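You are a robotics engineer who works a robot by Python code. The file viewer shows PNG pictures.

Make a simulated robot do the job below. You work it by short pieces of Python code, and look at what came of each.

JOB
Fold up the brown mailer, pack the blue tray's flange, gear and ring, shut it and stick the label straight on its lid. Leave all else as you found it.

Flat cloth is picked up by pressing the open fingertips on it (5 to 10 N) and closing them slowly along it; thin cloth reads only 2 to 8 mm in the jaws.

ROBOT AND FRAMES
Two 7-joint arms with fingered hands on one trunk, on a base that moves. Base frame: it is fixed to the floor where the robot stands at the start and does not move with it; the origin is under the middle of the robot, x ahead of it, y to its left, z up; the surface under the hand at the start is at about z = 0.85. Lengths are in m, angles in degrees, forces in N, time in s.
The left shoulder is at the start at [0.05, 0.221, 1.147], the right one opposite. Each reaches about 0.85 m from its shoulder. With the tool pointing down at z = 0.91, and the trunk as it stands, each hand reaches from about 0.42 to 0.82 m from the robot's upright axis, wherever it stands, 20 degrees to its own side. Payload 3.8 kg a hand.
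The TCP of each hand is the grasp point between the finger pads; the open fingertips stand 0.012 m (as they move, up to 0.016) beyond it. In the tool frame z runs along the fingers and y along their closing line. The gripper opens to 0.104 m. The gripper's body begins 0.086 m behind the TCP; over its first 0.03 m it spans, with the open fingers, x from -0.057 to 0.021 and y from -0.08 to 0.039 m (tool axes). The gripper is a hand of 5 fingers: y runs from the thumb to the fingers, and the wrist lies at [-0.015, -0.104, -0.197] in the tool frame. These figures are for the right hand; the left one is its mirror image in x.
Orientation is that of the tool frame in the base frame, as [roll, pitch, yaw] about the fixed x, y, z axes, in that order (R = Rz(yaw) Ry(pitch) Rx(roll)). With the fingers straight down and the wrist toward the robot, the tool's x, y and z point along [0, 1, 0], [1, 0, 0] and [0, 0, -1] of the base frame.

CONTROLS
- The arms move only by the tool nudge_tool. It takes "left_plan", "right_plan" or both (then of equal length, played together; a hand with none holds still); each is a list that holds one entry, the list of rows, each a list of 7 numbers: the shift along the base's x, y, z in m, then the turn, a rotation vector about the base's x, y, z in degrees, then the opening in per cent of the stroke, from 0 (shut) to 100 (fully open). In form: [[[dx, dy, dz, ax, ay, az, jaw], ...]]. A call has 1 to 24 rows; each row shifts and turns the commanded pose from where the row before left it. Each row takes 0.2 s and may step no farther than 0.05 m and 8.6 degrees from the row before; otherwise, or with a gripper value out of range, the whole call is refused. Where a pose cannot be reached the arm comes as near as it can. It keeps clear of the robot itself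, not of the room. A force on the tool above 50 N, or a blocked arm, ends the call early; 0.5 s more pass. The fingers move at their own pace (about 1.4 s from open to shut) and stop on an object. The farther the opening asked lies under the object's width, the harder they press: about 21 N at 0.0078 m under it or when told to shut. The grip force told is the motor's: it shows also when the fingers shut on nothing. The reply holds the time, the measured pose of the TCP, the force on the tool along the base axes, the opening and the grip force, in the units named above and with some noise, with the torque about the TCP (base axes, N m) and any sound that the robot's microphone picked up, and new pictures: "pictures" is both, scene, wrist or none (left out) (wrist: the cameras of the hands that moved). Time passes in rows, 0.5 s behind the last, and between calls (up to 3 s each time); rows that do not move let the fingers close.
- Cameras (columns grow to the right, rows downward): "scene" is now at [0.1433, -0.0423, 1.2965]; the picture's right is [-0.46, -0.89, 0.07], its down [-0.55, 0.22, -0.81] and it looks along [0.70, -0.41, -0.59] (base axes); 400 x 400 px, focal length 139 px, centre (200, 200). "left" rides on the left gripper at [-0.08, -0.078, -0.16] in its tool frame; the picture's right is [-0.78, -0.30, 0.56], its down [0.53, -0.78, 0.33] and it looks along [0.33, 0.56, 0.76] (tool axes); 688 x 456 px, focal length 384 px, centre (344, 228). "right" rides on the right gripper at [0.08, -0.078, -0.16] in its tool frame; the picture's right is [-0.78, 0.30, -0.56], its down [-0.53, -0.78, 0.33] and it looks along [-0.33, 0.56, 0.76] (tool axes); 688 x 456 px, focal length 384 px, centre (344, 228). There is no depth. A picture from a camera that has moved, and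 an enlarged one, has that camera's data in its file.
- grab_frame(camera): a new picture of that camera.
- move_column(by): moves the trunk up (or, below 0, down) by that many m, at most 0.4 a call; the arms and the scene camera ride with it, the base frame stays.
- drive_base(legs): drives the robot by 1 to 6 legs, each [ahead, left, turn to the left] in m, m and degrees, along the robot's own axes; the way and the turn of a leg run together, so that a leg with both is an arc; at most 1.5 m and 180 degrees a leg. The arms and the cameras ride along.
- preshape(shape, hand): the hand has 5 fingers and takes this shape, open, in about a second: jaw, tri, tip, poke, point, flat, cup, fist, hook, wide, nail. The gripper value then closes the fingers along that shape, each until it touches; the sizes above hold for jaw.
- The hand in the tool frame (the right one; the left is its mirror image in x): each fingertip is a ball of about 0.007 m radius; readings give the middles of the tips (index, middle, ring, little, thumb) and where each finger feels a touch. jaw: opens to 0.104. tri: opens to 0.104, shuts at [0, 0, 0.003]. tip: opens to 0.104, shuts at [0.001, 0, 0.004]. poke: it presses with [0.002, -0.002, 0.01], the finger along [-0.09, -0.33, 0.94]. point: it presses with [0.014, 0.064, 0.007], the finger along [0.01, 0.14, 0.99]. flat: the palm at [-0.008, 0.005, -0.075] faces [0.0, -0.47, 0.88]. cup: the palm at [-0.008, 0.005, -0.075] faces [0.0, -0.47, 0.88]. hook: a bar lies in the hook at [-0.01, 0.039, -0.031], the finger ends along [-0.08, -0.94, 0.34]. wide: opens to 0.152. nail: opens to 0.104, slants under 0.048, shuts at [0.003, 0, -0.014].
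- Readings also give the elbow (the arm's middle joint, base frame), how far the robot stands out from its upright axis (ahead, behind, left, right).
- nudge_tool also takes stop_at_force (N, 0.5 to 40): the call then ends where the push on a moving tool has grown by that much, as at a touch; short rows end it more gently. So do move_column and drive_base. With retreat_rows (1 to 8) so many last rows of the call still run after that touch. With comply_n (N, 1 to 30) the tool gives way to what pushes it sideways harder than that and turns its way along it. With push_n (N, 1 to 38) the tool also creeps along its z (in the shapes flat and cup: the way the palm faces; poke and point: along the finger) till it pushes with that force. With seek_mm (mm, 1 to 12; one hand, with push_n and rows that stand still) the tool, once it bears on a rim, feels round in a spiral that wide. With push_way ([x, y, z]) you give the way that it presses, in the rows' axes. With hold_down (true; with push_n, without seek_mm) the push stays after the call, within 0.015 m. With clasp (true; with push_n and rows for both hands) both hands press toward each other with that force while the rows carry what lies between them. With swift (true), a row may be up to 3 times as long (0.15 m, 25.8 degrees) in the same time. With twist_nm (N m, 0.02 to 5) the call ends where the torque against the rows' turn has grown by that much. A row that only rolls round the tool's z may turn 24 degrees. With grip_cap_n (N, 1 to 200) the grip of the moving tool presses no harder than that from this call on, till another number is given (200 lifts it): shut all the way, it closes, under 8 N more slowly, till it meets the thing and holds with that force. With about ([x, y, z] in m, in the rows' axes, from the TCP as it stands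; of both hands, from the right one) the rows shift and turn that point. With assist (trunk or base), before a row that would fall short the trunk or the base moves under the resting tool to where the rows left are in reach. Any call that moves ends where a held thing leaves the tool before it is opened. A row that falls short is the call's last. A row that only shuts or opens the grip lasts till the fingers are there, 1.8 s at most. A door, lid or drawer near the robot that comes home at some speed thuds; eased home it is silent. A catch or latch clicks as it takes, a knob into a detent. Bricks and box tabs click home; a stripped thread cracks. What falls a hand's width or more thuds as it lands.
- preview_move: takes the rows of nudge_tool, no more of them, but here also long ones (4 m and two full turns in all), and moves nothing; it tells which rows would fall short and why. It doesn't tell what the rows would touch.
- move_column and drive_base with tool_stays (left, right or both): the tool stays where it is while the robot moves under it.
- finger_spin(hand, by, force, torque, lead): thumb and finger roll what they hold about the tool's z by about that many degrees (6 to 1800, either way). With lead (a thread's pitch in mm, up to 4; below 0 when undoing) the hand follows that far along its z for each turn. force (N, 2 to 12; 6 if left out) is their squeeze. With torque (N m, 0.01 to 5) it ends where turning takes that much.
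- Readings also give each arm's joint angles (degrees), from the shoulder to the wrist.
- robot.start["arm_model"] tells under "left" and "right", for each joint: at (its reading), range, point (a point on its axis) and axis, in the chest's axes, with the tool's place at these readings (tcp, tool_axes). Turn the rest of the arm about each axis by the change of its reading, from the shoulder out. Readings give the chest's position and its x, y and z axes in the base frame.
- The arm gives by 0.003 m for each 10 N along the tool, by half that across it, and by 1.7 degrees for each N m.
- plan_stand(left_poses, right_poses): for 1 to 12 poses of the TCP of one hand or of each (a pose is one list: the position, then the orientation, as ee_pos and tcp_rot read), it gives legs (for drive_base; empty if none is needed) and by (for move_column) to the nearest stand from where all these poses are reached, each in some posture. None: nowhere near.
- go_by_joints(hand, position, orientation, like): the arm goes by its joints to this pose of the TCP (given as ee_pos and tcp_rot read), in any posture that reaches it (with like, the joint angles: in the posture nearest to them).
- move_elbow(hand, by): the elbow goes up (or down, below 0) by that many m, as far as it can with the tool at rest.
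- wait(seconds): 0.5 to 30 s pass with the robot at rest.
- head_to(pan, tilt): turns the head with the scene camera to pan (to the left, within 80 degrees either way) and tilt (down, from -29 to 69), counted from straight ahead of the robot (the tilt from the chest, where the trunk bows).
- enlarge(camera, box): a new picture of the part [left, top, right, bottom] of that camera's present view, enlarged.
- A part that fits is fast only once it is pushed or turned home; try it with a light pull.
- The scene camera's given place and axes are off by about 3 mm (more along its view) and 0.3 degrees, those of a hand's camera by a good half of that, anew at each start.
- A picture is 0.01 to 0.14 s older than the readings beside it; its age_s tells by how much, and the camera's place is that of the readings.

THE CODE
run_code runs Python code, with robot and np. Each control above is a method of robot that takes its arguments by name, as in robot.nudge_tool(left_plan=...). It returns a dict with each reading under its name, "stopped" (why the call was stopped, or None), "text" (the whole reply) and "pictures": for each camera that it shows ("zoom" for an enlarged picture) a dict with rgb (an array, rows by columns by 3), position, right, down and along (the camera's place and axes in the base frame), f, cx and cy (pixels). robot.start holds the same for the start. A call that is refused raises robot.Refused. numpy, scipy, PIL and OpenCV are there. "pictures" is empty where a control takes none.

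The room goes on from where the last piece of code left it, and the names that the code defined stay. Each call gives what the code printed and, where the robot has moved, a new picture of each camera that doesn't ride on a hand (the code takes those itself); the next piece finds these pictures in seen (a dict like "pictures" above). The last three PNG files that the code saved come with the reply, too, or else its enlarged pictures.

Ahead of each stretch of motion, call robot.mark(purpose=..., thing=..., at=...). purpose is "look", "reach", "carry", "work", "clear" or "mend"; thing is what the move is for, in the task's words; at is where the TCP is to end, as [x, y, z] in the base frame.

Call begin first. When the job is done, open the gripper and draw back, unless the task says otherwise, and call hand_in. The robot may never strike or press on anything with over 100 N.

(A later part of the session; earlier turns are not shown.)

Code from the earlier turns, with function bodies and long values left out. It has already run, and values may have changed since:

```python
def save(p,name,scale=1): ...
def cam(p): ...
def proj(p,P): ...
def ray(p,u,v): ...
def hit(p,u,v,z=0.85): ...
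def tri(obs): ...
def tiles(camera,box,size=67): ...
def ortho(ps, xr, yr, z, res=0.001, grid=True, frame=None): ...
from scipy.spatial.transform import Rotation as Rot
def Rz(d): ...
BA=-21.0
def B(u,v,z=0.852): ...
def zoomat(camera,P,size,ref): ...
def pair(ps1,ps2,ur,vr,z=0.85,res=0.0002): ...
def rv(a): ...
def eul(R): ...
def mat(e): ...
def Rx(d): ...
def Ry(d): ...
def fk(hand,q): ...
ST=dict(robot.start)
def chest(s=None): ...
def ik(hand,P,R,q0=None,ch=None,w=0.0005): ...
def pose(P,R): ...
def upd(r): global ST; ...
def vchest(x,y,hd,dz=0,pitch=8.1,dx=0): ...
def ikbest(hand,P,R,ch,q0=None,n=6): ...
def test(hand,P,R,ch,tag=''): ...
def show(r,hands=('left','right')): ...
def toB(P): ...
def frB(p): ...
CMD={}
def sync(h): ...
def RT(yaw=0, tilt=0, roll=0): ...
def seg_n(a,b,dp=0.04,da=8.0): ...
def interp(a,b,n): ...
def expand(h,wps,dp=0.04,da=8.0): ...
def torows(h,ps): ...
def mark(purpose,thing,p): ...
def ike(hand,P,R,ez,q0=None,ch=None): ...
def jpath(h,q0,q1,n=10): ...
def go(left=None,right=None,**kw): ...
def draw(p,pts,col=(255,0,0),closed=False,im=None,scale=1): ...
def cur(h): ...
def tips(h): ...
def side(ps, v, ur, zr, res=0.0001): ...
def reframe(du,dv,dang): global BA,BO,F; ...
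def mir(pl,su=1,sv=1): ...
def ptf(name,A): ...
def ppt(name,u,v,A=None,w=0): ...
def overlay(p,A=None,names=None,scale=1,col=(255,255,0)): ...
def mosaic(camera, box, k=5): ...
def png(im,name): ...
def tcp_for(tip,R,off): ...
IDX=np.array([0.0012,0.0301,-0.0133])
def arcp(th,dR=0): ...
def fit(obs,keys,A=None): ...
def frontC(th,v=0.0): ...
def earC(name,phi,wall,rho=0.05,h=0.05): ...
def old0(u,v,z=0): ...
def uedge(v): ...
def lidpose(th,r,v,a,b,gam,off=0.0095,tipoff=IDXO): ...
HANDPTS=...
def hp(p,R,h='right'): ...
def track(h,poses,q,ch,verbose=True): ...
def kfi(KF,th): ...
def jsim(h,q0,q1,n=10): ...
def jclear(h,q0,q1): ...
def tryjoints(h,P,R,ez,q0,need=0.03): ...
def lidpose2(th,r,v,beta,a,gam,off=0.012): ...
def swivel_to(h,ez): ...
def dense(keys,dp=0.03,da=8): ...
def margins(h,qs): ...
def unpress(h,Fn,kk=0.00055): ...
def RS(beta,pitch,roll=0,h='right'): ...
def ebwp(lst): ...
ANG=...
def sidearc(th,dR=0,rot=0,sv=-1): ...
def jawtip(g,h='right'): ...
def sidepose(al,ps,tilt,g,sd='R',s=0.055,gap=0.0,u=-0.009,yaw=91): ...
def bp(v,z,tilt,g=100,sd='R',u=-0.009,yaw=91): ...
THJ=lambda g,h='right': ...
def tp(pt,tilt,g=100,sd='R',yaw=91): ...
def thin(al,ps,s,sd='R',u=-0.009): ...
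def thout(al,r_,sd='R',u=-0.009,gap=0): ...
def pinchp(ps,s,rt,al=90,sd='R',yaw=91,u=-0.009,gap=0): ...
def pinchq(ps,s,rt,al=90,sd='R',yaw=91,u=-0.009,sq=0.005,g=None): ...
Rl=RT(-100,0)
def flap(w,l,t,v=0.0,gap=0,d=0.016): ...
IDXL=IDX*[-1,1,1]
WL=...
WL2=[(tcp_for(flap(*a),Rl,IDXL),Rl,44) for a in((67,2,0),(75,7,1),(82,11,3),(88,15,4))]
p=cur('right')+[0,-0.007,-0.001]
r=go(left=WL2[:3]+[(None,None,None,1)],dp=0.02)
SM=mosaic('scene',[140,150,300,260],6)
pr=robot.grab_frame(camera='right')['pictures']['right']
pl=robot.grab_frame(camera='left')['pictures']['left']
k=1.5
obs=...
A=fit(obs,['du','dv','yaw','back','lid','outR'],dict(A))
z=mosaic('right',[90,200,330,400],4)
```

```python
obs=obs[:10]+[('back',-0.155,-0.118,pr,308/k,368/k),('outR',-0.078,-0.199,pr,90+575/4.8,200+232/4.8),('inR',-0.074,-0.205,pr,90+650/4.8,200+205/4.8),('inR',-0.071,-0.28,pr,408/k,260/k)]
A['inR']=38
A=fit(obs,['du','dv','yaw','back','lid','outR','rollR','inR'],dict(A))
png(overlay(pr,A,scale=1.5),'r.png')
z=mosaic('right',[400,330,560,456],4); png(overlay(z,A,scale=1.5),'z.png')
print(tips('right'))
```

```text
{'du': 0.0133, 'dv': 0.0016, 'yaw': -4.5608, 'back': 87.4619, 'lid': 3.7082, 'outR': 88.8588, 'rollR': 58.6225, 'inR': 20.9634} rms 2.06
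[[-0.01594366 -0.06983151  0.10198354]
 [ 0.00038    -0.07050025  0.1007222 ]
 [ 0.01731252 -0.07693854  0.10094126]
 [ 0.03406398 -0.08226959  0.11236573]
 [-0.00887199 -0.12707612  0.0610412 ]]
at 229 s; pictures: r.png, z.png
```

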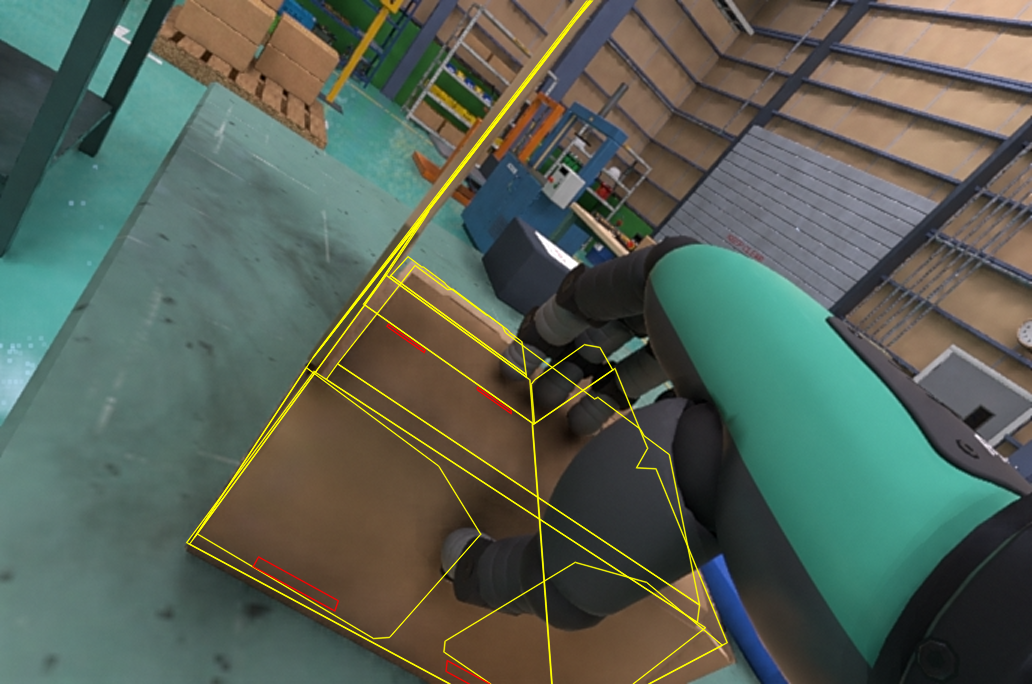

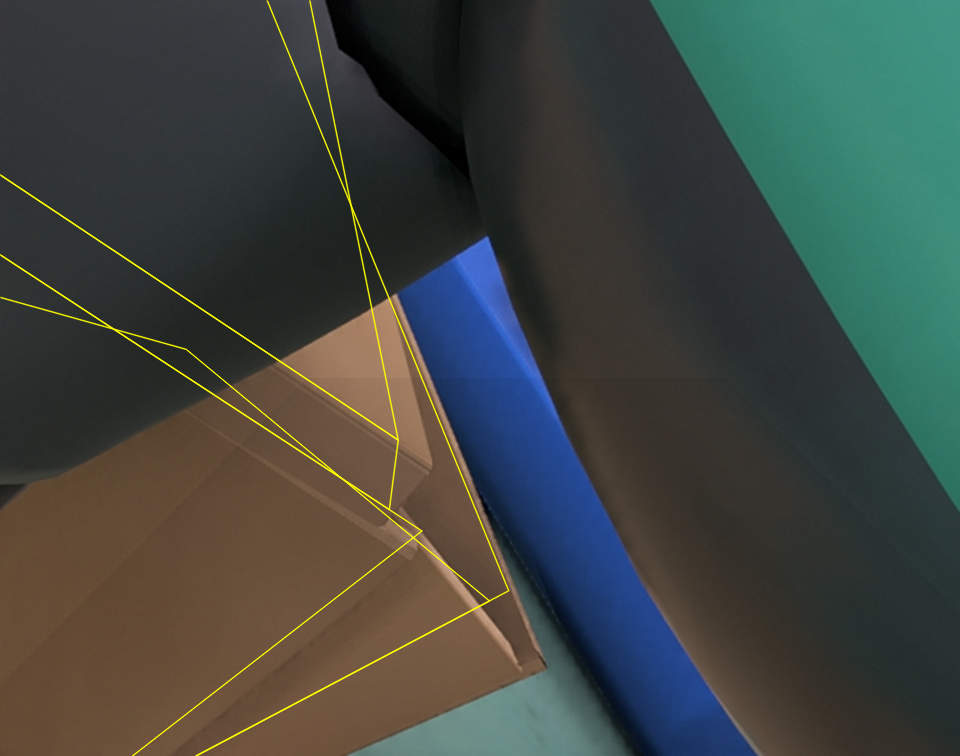

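```python
reframe(0.0133,0.0008,-4.6)
ANG.update(back=87,lid=4,tuck=2,front=75,beR=90,feR=90)
sync('right'); CMD['right'][2]=51; print(tips('right').round(4))
plan=[(88,.047,.057,95),(100,.048,.051,94),(112,.049,.046,93),(122,.049,.042,92)]
W=[]
for ps,s,rt,yw in plan:
    w,t,ix,L=pinchq(ps,s,rt,yaw=yw,u=-0.014,g=(51 if ps<115 else 46)); W.append(w); print(ps,round(t,1),w[2],ix.round(3),round(L,4),round((L-0.015)/0.1035*100))
mark('work','right inner wall of the mailer',W[-1][0])
r=go(right=W,dp=0.008,da=4,stop_at_force=10,grip_cap_n=8); show(r,['left'])
A=dict(ANG,outR=90,rollR=62,inR=60)
SM=mosaic('scene',[140,150,300,260],6); png(overlay(SM,A,scale=1.5),'o.png')
pr=robot.grab_frame(camera='right')['pictures']['right']; pl=robot.grab_frame(camera='left')['pictures']['left']
png(overlay(pr,A,scale=1.5),'r.png')
```

```text
[[-0.0235 -0.0727  0.102 ]
 [-0.0072 -0.0721  0.1007]
 [ 0.0102 -0.0772  0.1009]
 [ 0.0274 -0.0811  0.1124]
 [-0.0118 -0.1292  0.061 ]]
88 -32.4 51 [-0.014 -0.07   0.095] 0.0709 54
100 -28.1 51 [-0.014 -0.067  0.085] 0.0711 54
112 -23.5 51 [-0.014 -0.067  0.074] 0.069 52
122 -20.3 46 [-0.014 -0.069  0.065] 0.0653 49
t 230.7 stopped: stopped in row 4 (right hand): the force on the tool changed by as much as was asked; the commanded pose now lies on the row's line, as far along as the tool got
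  >> right joints allow a turn about the tool's z of: [40.0, -130.0]
  >> stops so far: 1
  >> stopped in row 4 (right hand): the force on the tool changed by as much as was asked; the commanded pose now lies on the row's line, as far along as the tool got
right box [-0.0135 -0.1004  0.0826] F(box) [ 0.5 -0.4  1.2] w 0.0528 g 0.0 jaw q [16.0, 48.6, -19.4, 100.6, 113.3, -64.9, -74.2] elb [-0.27 -0.45  0.19]
    right_touch [None, [-0.0102, 0.0345, 0.0122], None, None, None]
    right joints allow a turn about the tool's z of [40.0, -130.0]
    idx [-0.022  -0.0692  0.097 ] thumb [-0.011  -0.1291  0.0617]
    right cmd-meas mm [0. 0. 0.] deg 0.0
t 230.7 stopped: stopped in row 4 (right hand): the force on the tool changed by as much as was asked; the commanded pose now lies on the row's line, as far along as the tool got
  >> right joints allow a turn about the tool's z of: [40.0, -130.0]
  >> stops so far: 1
  >> stopped in row 4 (right hand): the force on the tool changed by as much as was asked; the commanded pose now lies on the row's line, as far along as the tool got
left box [-0.0931  0.0224  0.2698] F(box) [ 0.2  1.  -0.8] w 0.0463 g 0.1 nail q [79.3, 30.8, -58.8, 104.0, 105.7, -86.5, -35.2] elb [-0.26  0.35  0.33]
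    idx [-0.0969 -0.0075  0.284 ] thumb [-0.0911  0.0527  0.2858]
at 231 s; pictures: scene, o.png, r.png
```

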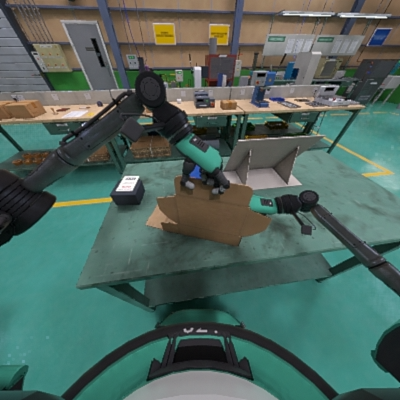

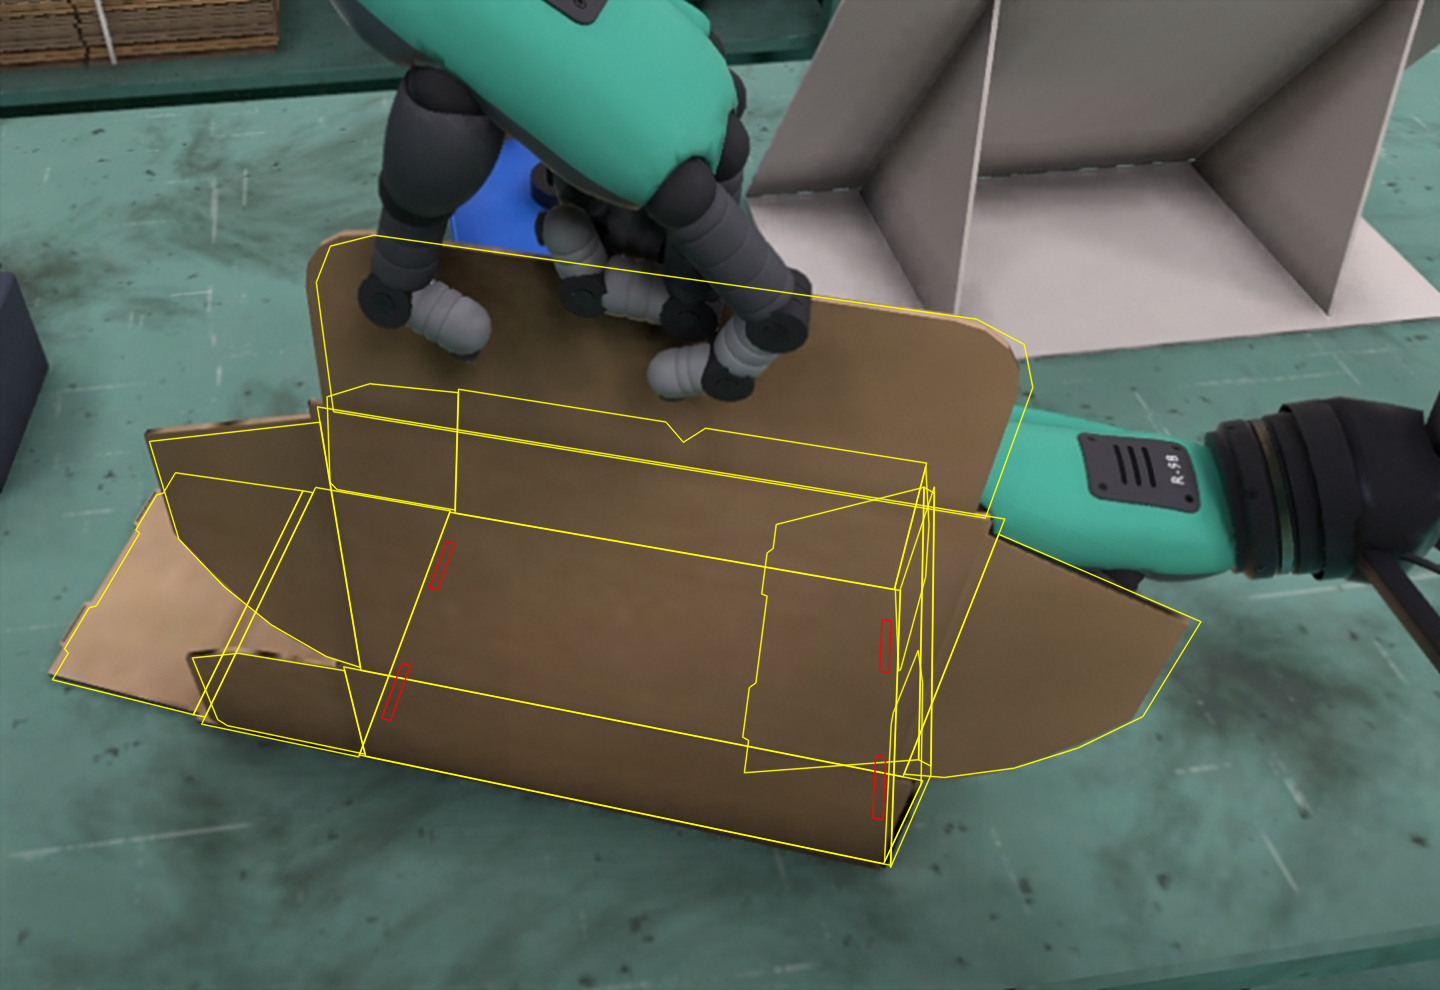

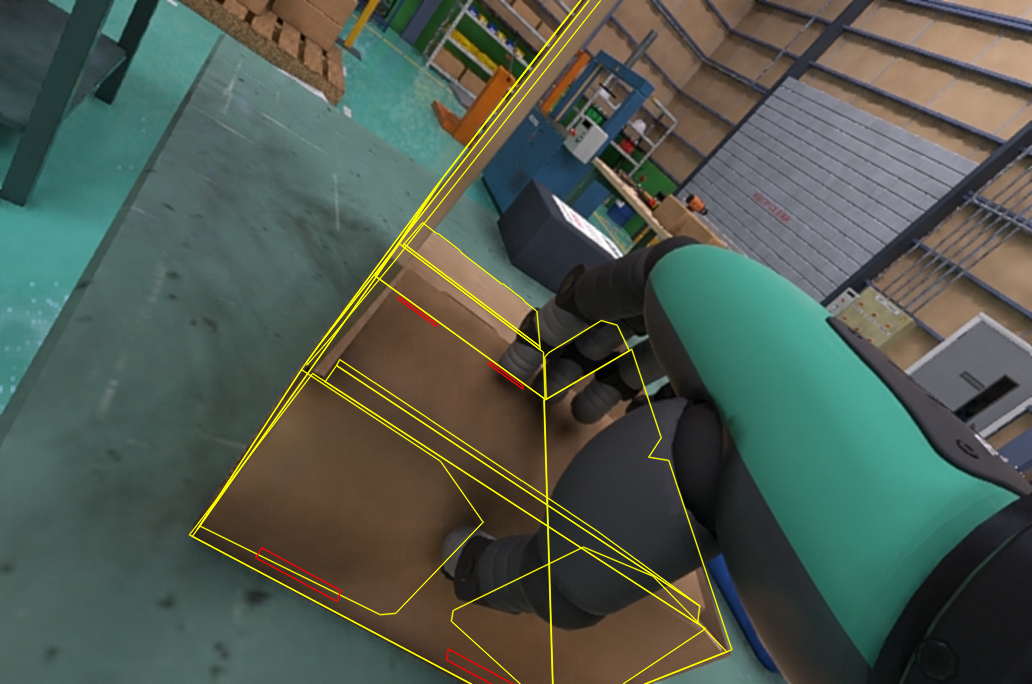

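```python
A=dict(ANG,outR=90,rollR=40,inR=47)
z=mosaic('right',[400,340,540,456],6); png(z['rgb'],'z0.png'); png(overlay(z,A,scale=1.3),'z.png')
z2=mosaic('right',[170,150,330,290],5); png(overlay(z2,A,scale=1.3),'z2.png')
```

```text
at 231 s; pictures: z0.png, z.png, z2.png
```

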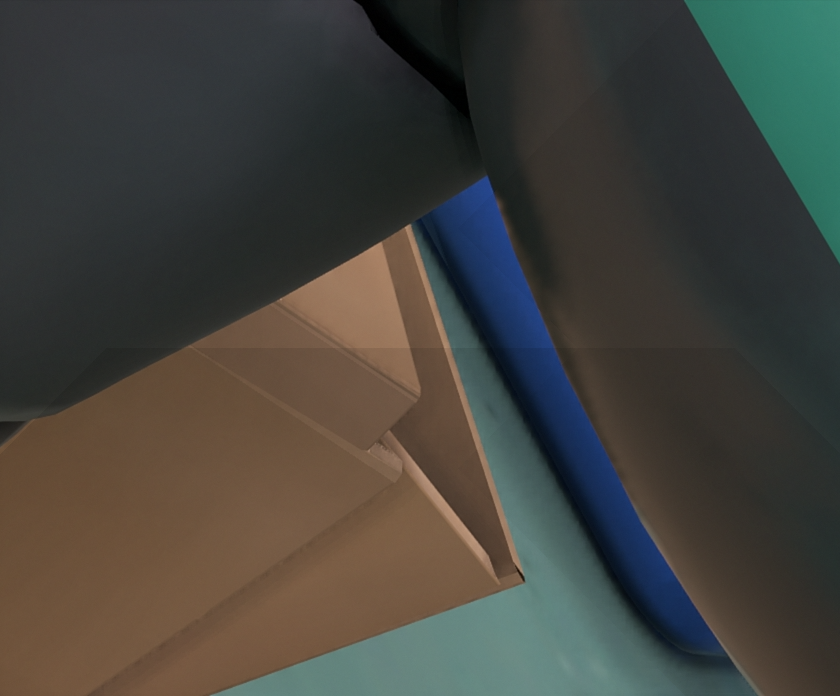

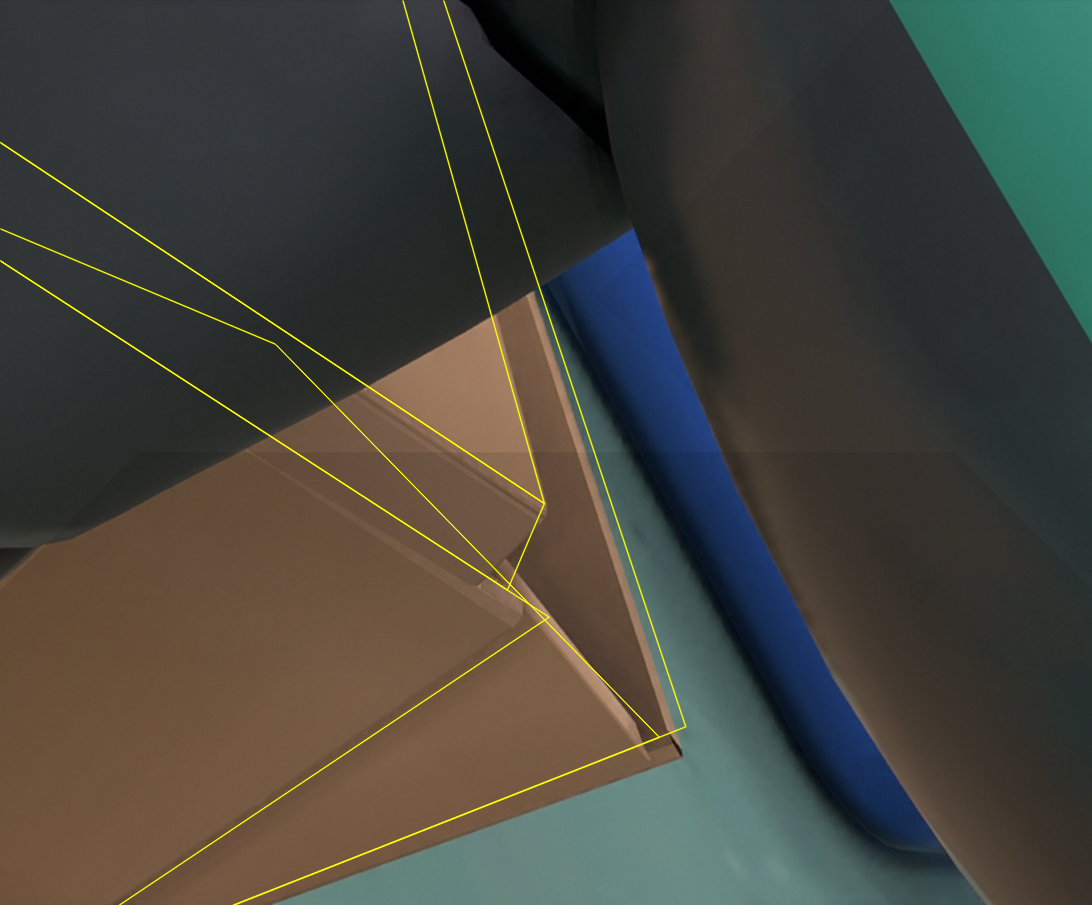

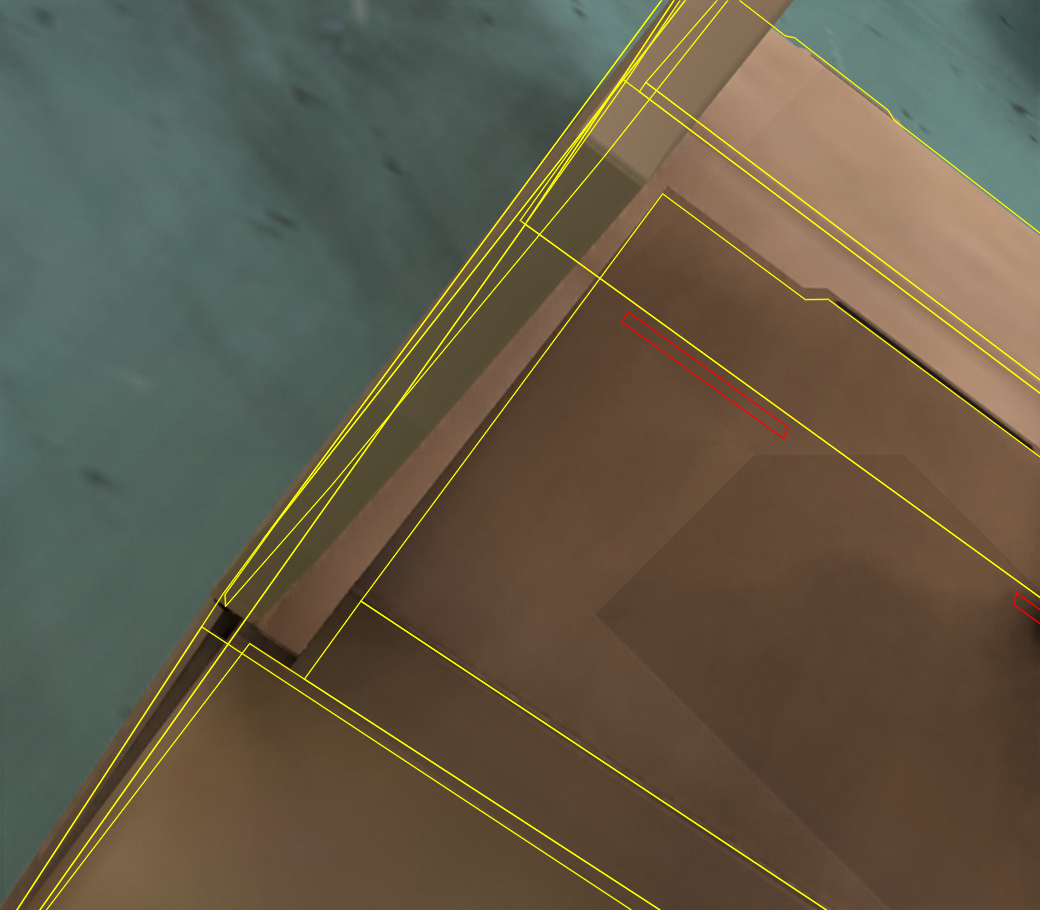

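```python
sync('right'); CMD['right'][2]=51
way=Rz(BA)@np.array([0,-0.2,-1.0]); way/=np.linalg.norm(way)
mark('work','right inner wall of the mailer',cur('right')+[0,-0.004,-0.02])
r=go(right=[(None,None,51,10)],push_n=12,push_way=[float(x) for x in way])
pr=robot.grab_frame(camera='right')['pictures']['right']
z=mosaic('right',[400,340,540,456],6); png(overlay(z,A,scale=1.3),'z.png'); png(overlay(pr,A,scale=1.5),'r.png')
```

```text
t 233.0 stopped: None
  >> right joints allow a turn about the tool's z of: [40.0, -130.0]
  >> stops so far: 1
right box [-0.0132 -0.1008  0.0775] F(box) [-0.8  0.6 12.7] w 0.0534 g 0.0 jaw q [15.4, 48.0, -19.0, 99.8, 114.0, -65.1, -75.9] elb [-0.27 -0.45  0.19]
    right_mean force [-0.39, -0.54, 9.47]
    right_touch [[0.0058, 0.0306, 0.0086], [-0.0086, 0.0347, 0.0121], None, None, None]
    right joints allow a turn about the tool's z of [40.0, -130.0]
    idx [-0.0221 -0.071   0.0917] thumb [-0.0106 -0.1292  0.0561]
    right cmd-meas mm [0. 0. 0.] deg 0.0
at 233 s; pictures: scene, z.png, r.png
```

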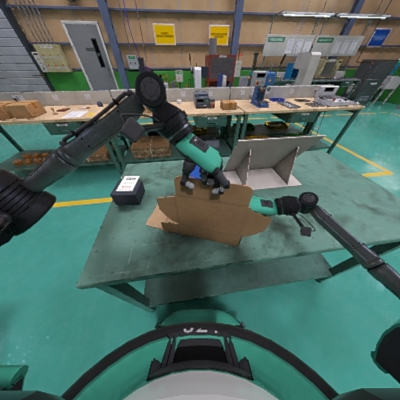

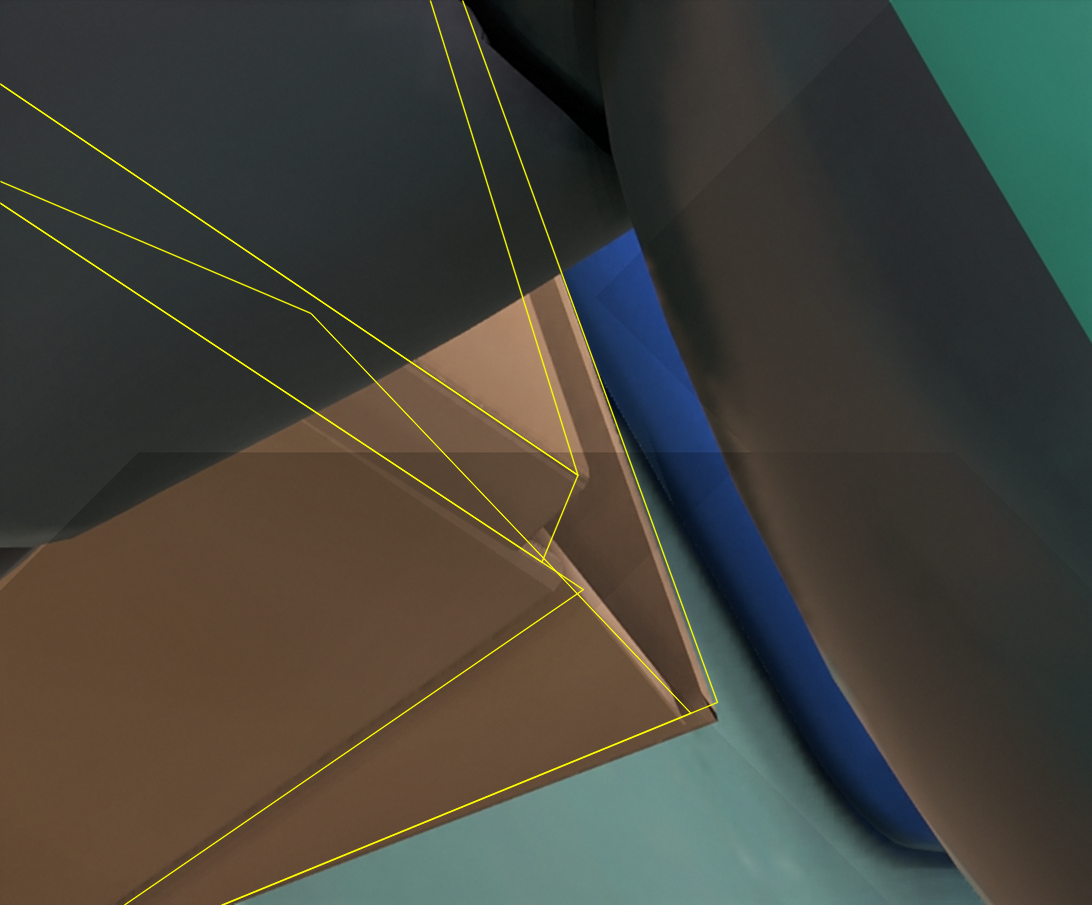

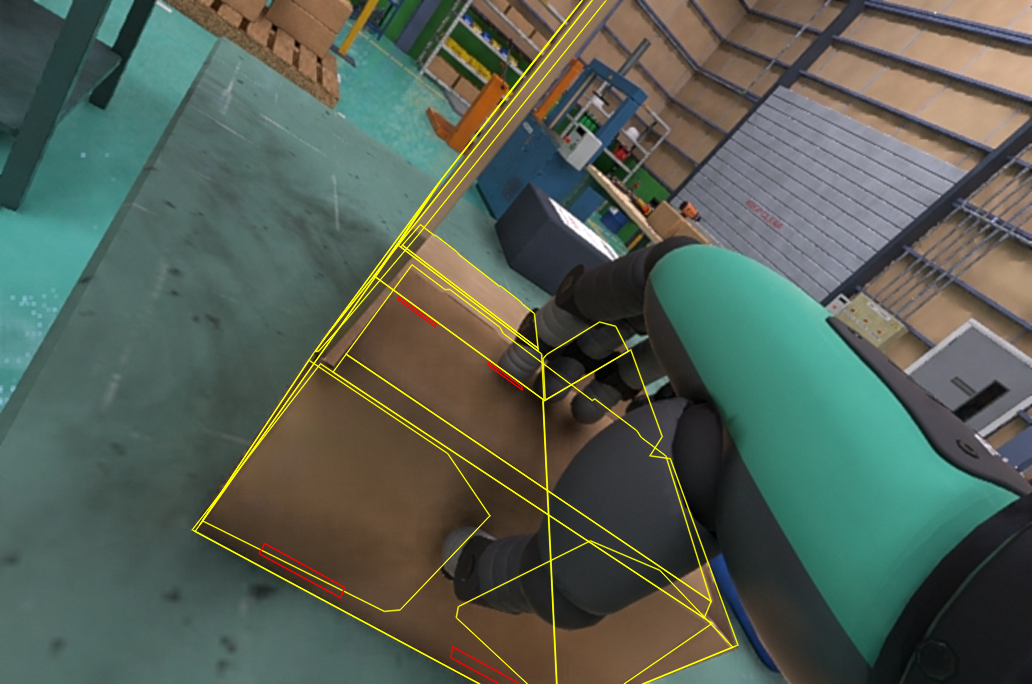

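```python
r=go(right=[(None,None,51,10)],push_n=14,push_way=[float(x) for x in way])
pr=robot.grab_frame(camera='right')['pictures']['right']
z=mosaic('right',[400,340,540,456],6); png(overlay(z,A,scale=1.3),'z.png')
```

```text
t 235.3 stopped: None
  >> right joints allow a turn about the tool's z of: [40.0, -130.0]
  >> stops so far: 1
right box [-0.0134 -0.1     0.0781] F(box) [-0.5  2.3 14.9] w 0.0533 g 0.1 jaw q [15.4, 47.8, -19.0, 99.6, 114.1, -65.1, -76.0] elb [-0.27 -0.45  0.19]
    right_mean force [1.04, 1.61, 13.82]
    right_touch [[0.006, 0.0296, 0.0108], [-0.0094, 0.0343, 0.0113], None, None, None]
    right joints allow a turn about the tool's z of [40.0, -130.0]
    idx [-0.0224 -0.0696  0.0924] thumb [-0.0107 -0.1283  0.0566]
    right cmd-meas mm [0. 0. 0.] deg 0.0
at 235 s; pictures: scene, z.png
```

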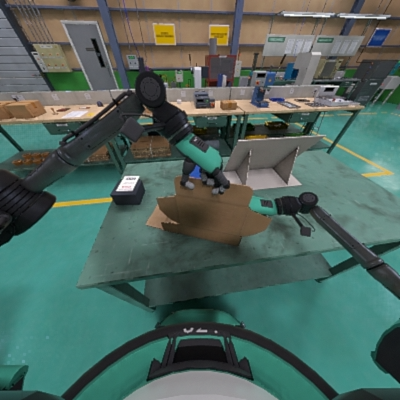

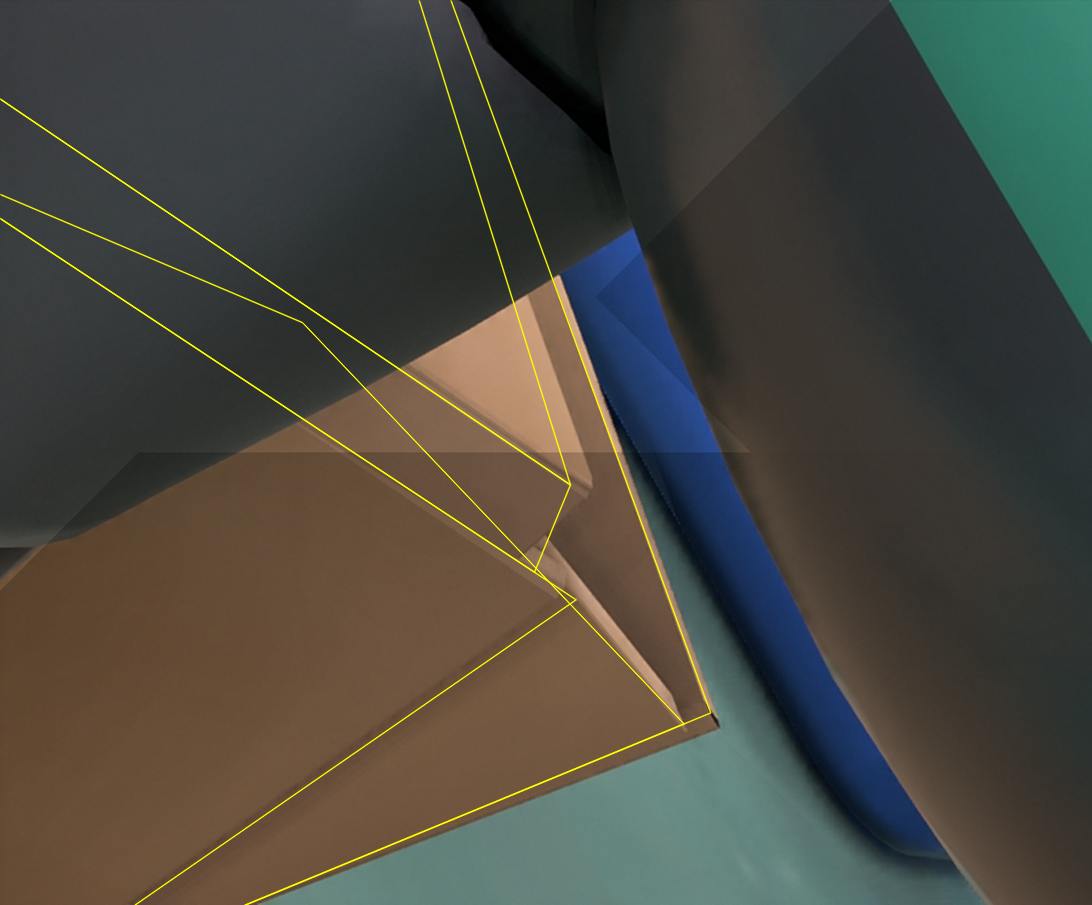

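```python
sync('left'); CMD['left'][2]=44
print(cur('left'))
Rm=Rot.from_matrix
def slerp(Ra,Rb,t): return Ra@Rot.from_rotvec(Rm(Ra.T@Rb).as_rotvec()*t).as_matrix()
R0_=CMD['left'][1]; Re=RS(-13,20,0,'left')
print(np.degrees(Rm(R0_.T@Re).magnitude()))
WL=[([-0.14,0.035,0.285],R0_,44),([-0.14,0.12,0.305],slerp(R0_,Re,0.15),44),([-0.10,0.23,0.25],slerp(R0_,Re,0.5),44),([-0.055,0.245,0.13],slerp(R0_,Re,0.85),44),([-0.045,0.215,0.052],Re,44)]
ex=expand('left',WL); print(len(ex))
qs=track('left',[(toB(x[0]),x[1]) for x in ex],ST['left_joint angles'],None,False); print(margins('left',qs)); print(np.round(qs[::3]))
for w in WL: H=hp(np.array(w[0]),w[1],'left'); print(H.min(0).round(3),H.max(0).round(3))
print(HANDPTS)
r=go(left=WL,preview=True)
```

```text
[-0.09384975  0.02384733  0.2707    ]
122.71727175817327
20
[ 86.  57.  90.  29.   3.  28. 139.]
[[ 79.  34. -57. 109. 107. -87. -33.]
 [ 74.  48. -50. 114. 116. -85. -30.]
 [ 64.  61. -45. 110. 125. -79. -30.]
 [ 55.  70. -43. 104. 134. -71. -31.]
 [ 44.  74. -45. 101. 142. -58. -30.]
 [ 34.  73. -47.  99. 151. -43. -30.]
 [ 23.  68. -47.  98. 159. -28. -31.]]
[-0.212 -0.023  0.282] [-0.083  0.136  0.483]
[-0.211  0.063  0.294] [-0.068  0.256  0.48 ]
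[-0.18   0.192  0.23 ] [-0.024  0.421  0.394]
[-0.165  0.241  0.103] [0.002 0.429 0.263]
[-0.189  0.2    0.017] [0.012 0.377 0.182]
[[ 0.     0.058  0.003]
 [ 0.    -0.059  0.002]
 [ 0.     0.055 -0.04 ]
 [ 0.024  0.04  -0.085]
 [-0.058  0.03  -0.085]
 [-0.05   0.    -0.035]
 [-0.05   0.035 -0.04 ]
 [ 0.024 -0.07  -0.1  ]
 [-0.05  -0.07  -0.12 ]
 [ 0.08  -0.078 -0.16 ]
 [-0.015 -0.104 -0.197]]
20 rows; preview: every row is in reach
left fingertips at the last pose, as now bent (base frame): [[0.635, 0.024, 0.907], [0.615, 0.068, 0.909], [0.617, 0.081, 0.897], [0.62, 0.091, 0.889], [0.578, 0.046, 0.907]]
at 235 s; pictures: scene
```

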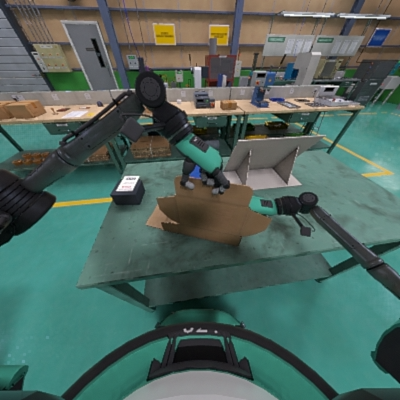

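```python
Re=RS(-13,25,0,'left')
WL=[([-0.14,0.035,0.283],R0_,44),([-0.155,0.12,0.305],slerp(R0_,Re,0.15),44),([-0.11,0.23,0.25],slerp(R0_,Re,0.5),44),([-0.06,0.245,0.13],slerp(R0_,Re,0.85),44),([-0.04,0.215,0.051],Re,44)]
mark('reach','left ears of the mailer',WL[-1][0])
r=go(left=WL,quiet=True)
r=robot.preshape(shape='wide',hand='left'); show(r); CMD['left'][2]=100; print(r['left_fingertips']); print(tips('left').round(3))
A=dict(ANG,outR=90,rollR=45,inR=47,back=72,lid=2,tuck=0)
SM=mosaic('scene',[120,150,300,260],6); png(overlay(SM,A,scale=1.3),'o.png')
pl=robot.grab_frame(camera='left')['pictures']['left']; png(overlay(pl,A,scale=1.5),'l.png')
pr=robot.grab_frame(camera='right')['pictures']['right']; png(overlay(pr,A,scale=1.5),'r.png')
```

```text
t 240.8 stopped: None
  >> stops so far: 1
left box [-0.0409  0.2148  0.0507] F(box) [0.4 0.3 0.1] w 0.1509 g 0.1 wide q [16.8, 62.6, -40.4, 99.3, 139.3, -21.8, -14.5] elb [-0.49  0.42  0.24]
    idx [0.0357 0.2428 0.0621] thumb [-0.124   0.2085  0.057 ]
right box [-0.0137 -0.0998  0.0781] F(box) [-0.4  2.7 14.2] w 0.053 g 0.1 jaw q [15.4, 47.8, -19.0, 99.6, 114.1, -65.1, -76.1] elb [-0.27 -0.45  0.19]
    right_touch [None, [-0.0095, 0.0328, 0.0118], None, None, [-0.0006, -0.0291, 0.0068]]
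    idx [-0.0228 -0.0693  0.0923] thumb [-0.0109 -0.1281  0.0567]
[[-0.0062, 0.0808, -0.0145], [0.0105, 0.0822, -0.0124], [0.029, 0.0786, -0.0152], [0.0455, 0.0711, -0.0307], [-0.0003, -0.0825, -0.0136]]
[[ 0.036  0.243  0.062]
 [ 0.036  0.248  0.046]
 [ 0.03   0.257  0.031]
 [ 0.018  0.276  0.022]
 [-0.124  0.209  0.057]]
at 241 s; pictures: scene, o.png, l.png, r.png
```

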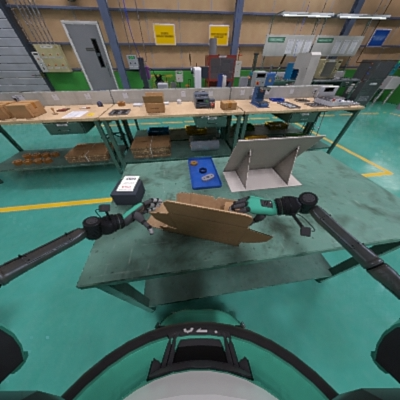

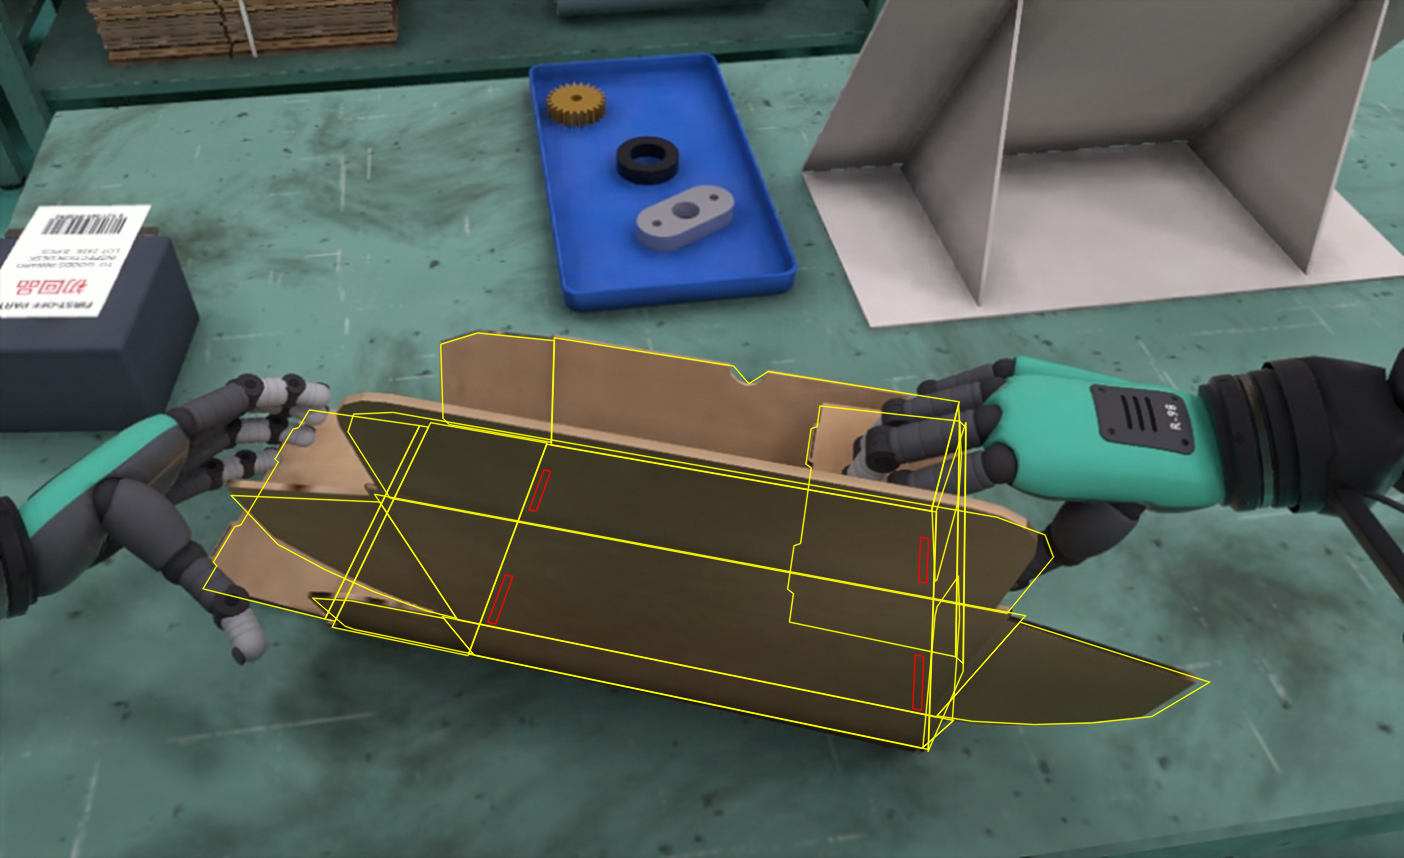

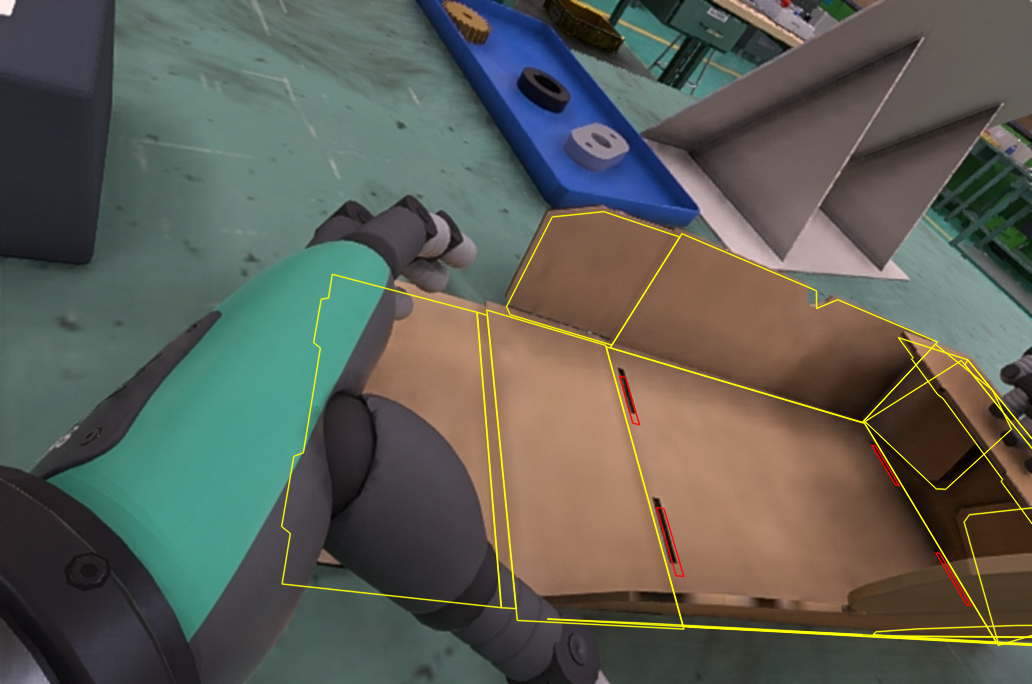

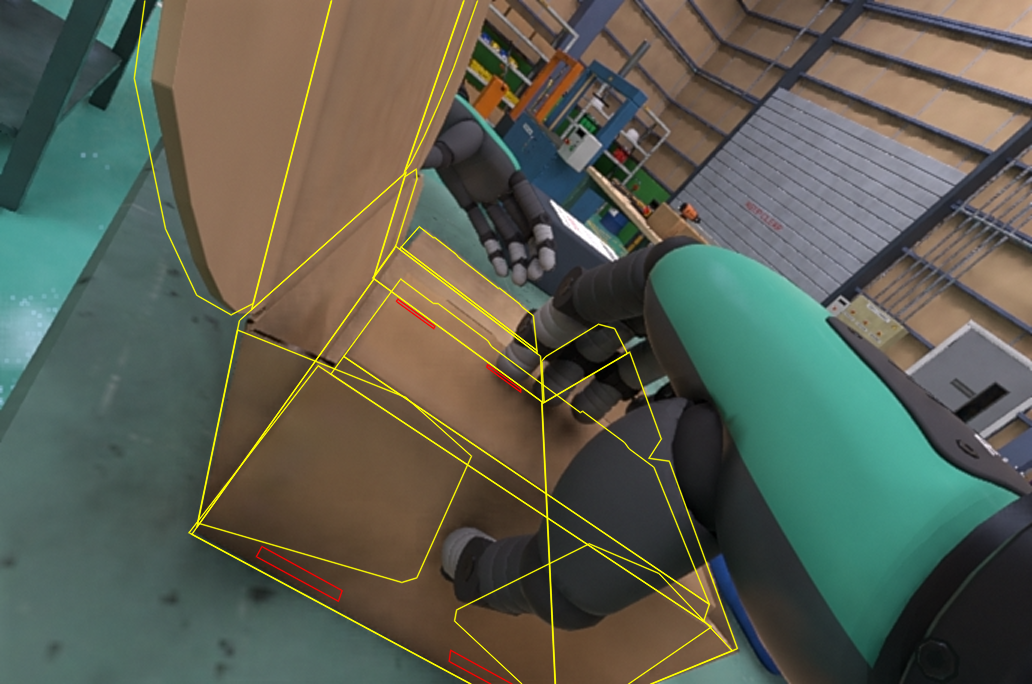

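```python
def wtip(g,side):  # wide shape, left hand: middle of index (side=+1) or thumb (-1)
    z=0.003-0.017*(max(g-55,0)/45)**2
    return np.array([-0.006 if side>0 else 0.0, side*(0.0075+0.0745*g/100), z])
def wide_at(th,beta,g,pitch=25):
    R=RS(beta,pitch,0,'left'); return (tcp_for(th,R,wtip(g,-1)),R,g)
def wide_mid(u,v,z,half,beta=0,pitch=25):
    g=round(float(np.clip((half-0.0075)/0.0745*100,0,100)),1); R=RS(beta,pitch,0,'left')
    return (tcp_for([u,v,z],R,[0,0,wtip(g,1)[2]]),R,g)
sync('left')
WL=[wide_at([-0.113,0.166,0.055],-15,100),wide_at([-0.085,0.164,0.055],-15,100),wide_at([-0.052,0.161,0.055],-15,100),wide_at([-0.055,0.156,0.055],-6,100),wide_at([-0.057,0.154,0.055],0,100),wide_mid(0,0.152,0.055,0.064)+(5,)]
for w in WL: Rb=Rz(BA).T@w[1]; print((w[0]+Rb@wtip(w[2],1)).round(3),(w[0]+Rb@wtip(w[2],-1)).round(3),w[2],hp(w[0],w[1],'left')[[3,4,9,10]].round(3).tolist())
mark('work','left ears of the mailer',WL[-1][0])
r=go(left=WL+[(None,None,None,1)],dp=0.02); show(r,['right']); print(r['left_fingertips'])
A=dict(ANG,outR=90,rollR=45,inR=47,back=87,lid=2,tuck=0,beL=40,feL=50)
SM=mosaic('scene',[120,150,300,260],6); png(overlay(SM,A,scale=1.3),'o.png')
pl=robot.grab_frame(camera='left')['pictures']['left']; png(overlay(pl,A,scale=1.5),'l.png')
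pr=robot.grab_frame(camera='right')['pictures']['right']; png(overlay(pr,A,scale=1.5),'r.png')
```

```text
[0.046 0.206 0.06 ] [-0.113  0.166  0.055] 100 [[-0.009, 0.25, 0.107], [-0.028, 0.281, 0.032], [-0.135, 0.262, 0.189], [-0.179, 0.327, 0.119]]
[0.074 0.204 0.06 ] [-0.085  0.164  0.055] 100 [[0.019, 0.248, 0.107], [0.0, 0.279, 0.032], [-0.107, 0.26, 0.189], [-0.151, 0.325, 0.119]]
[0.107 0.201 0.06 ] [-0.052  0.161  0.055] 100 [[0.052, 0.245, 0.107], [0.033, 0.276, 0.032], [-0.074, 0.257, 0.189], [-0.118, 0.322, 0.119]]
[0.108 0.171 0.06 ] [-0.055  0.156  0.055] 100 [[0.061, 0.223, 0.107], [0.047, 0.256, 0.032], [-0.061, 0.254, 0.189], [-0.095, 0.325, 0.119]]
[0.107 0.151 0.06 ] [-0.057  0.154  0.055] 100 [[0.065, 0.208, 0.107], [0.055, 0.243, 0.032], [-0.053, 0.253, 0.189], [-0.079, 0.326, 0.119]]
[0.064 0.149 0.06 ] [-0.064  0.152  0.055] 75.8 [[0.04, 0.218, 0.112], [0.03, 0.253, 0.038], [-0.078, 0.263, 0.195], [-0.104, 0.336, 0.124]]
t 244.5 stopped: None
  >> left joints allow a turn about the tool's z of: [70.0, -150.0]
  >> stops so far: 1
left box [0.0011 0.151  0.0542] F(box) [ 1.   0.1 -0.5] w 0.1407 g 5.0 wide q [35.5, 50.7, -53.5, 87.8, 131.8, -32.4, -10.2] elb [-0.41  0.4   0.22]
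    left_touch [[-0.0084, 0.0717, -0.0086], None, None, None, [0.0006, -0.0493, -0.0255]]
    left joints allow a turn about the tool's z of [70.0, -150.0]
    idx [0.078  0.1586 0.0632] thumb [-0.0752  0.1587  0.0578]
    left cmd-meas mm [-1.1  0.4  0.5] deg 0.5
t 244.5 stopped: None
  >> left joints allow a turn about the tool's z of: [70.0, -150.0]
  >> stops so far: 1
right box [-0.0134 -0.1002  0.0778] F(box) [-0.9  1.1 13.6] w 0.053 g 0.0 jaw q [15.4, 47.8, -19.0, 99.6, 114.0, -65.1, -76.0] elb [-0.27 -0.45  0.19]
    right_touch [None, [-0.0073, 0.0331, 0.0119], None, None, [-0.001, -0.0295, 0.0076]]
    idx [-0.0224 -0.0697  0.092 ] thumb [-0.0108 -0.1285  0.0564]
[[-0.0051, 0.077, -0.01], [0.0104, 0.0723, -0.0033], [0.0272, 0.0708, -0.0073], [0.0432, 0.0664, -0.0277], [0.0, -0.0762, -0.0091]]
at 245 s; pictures: scene, o.png, l.png, r.png
```

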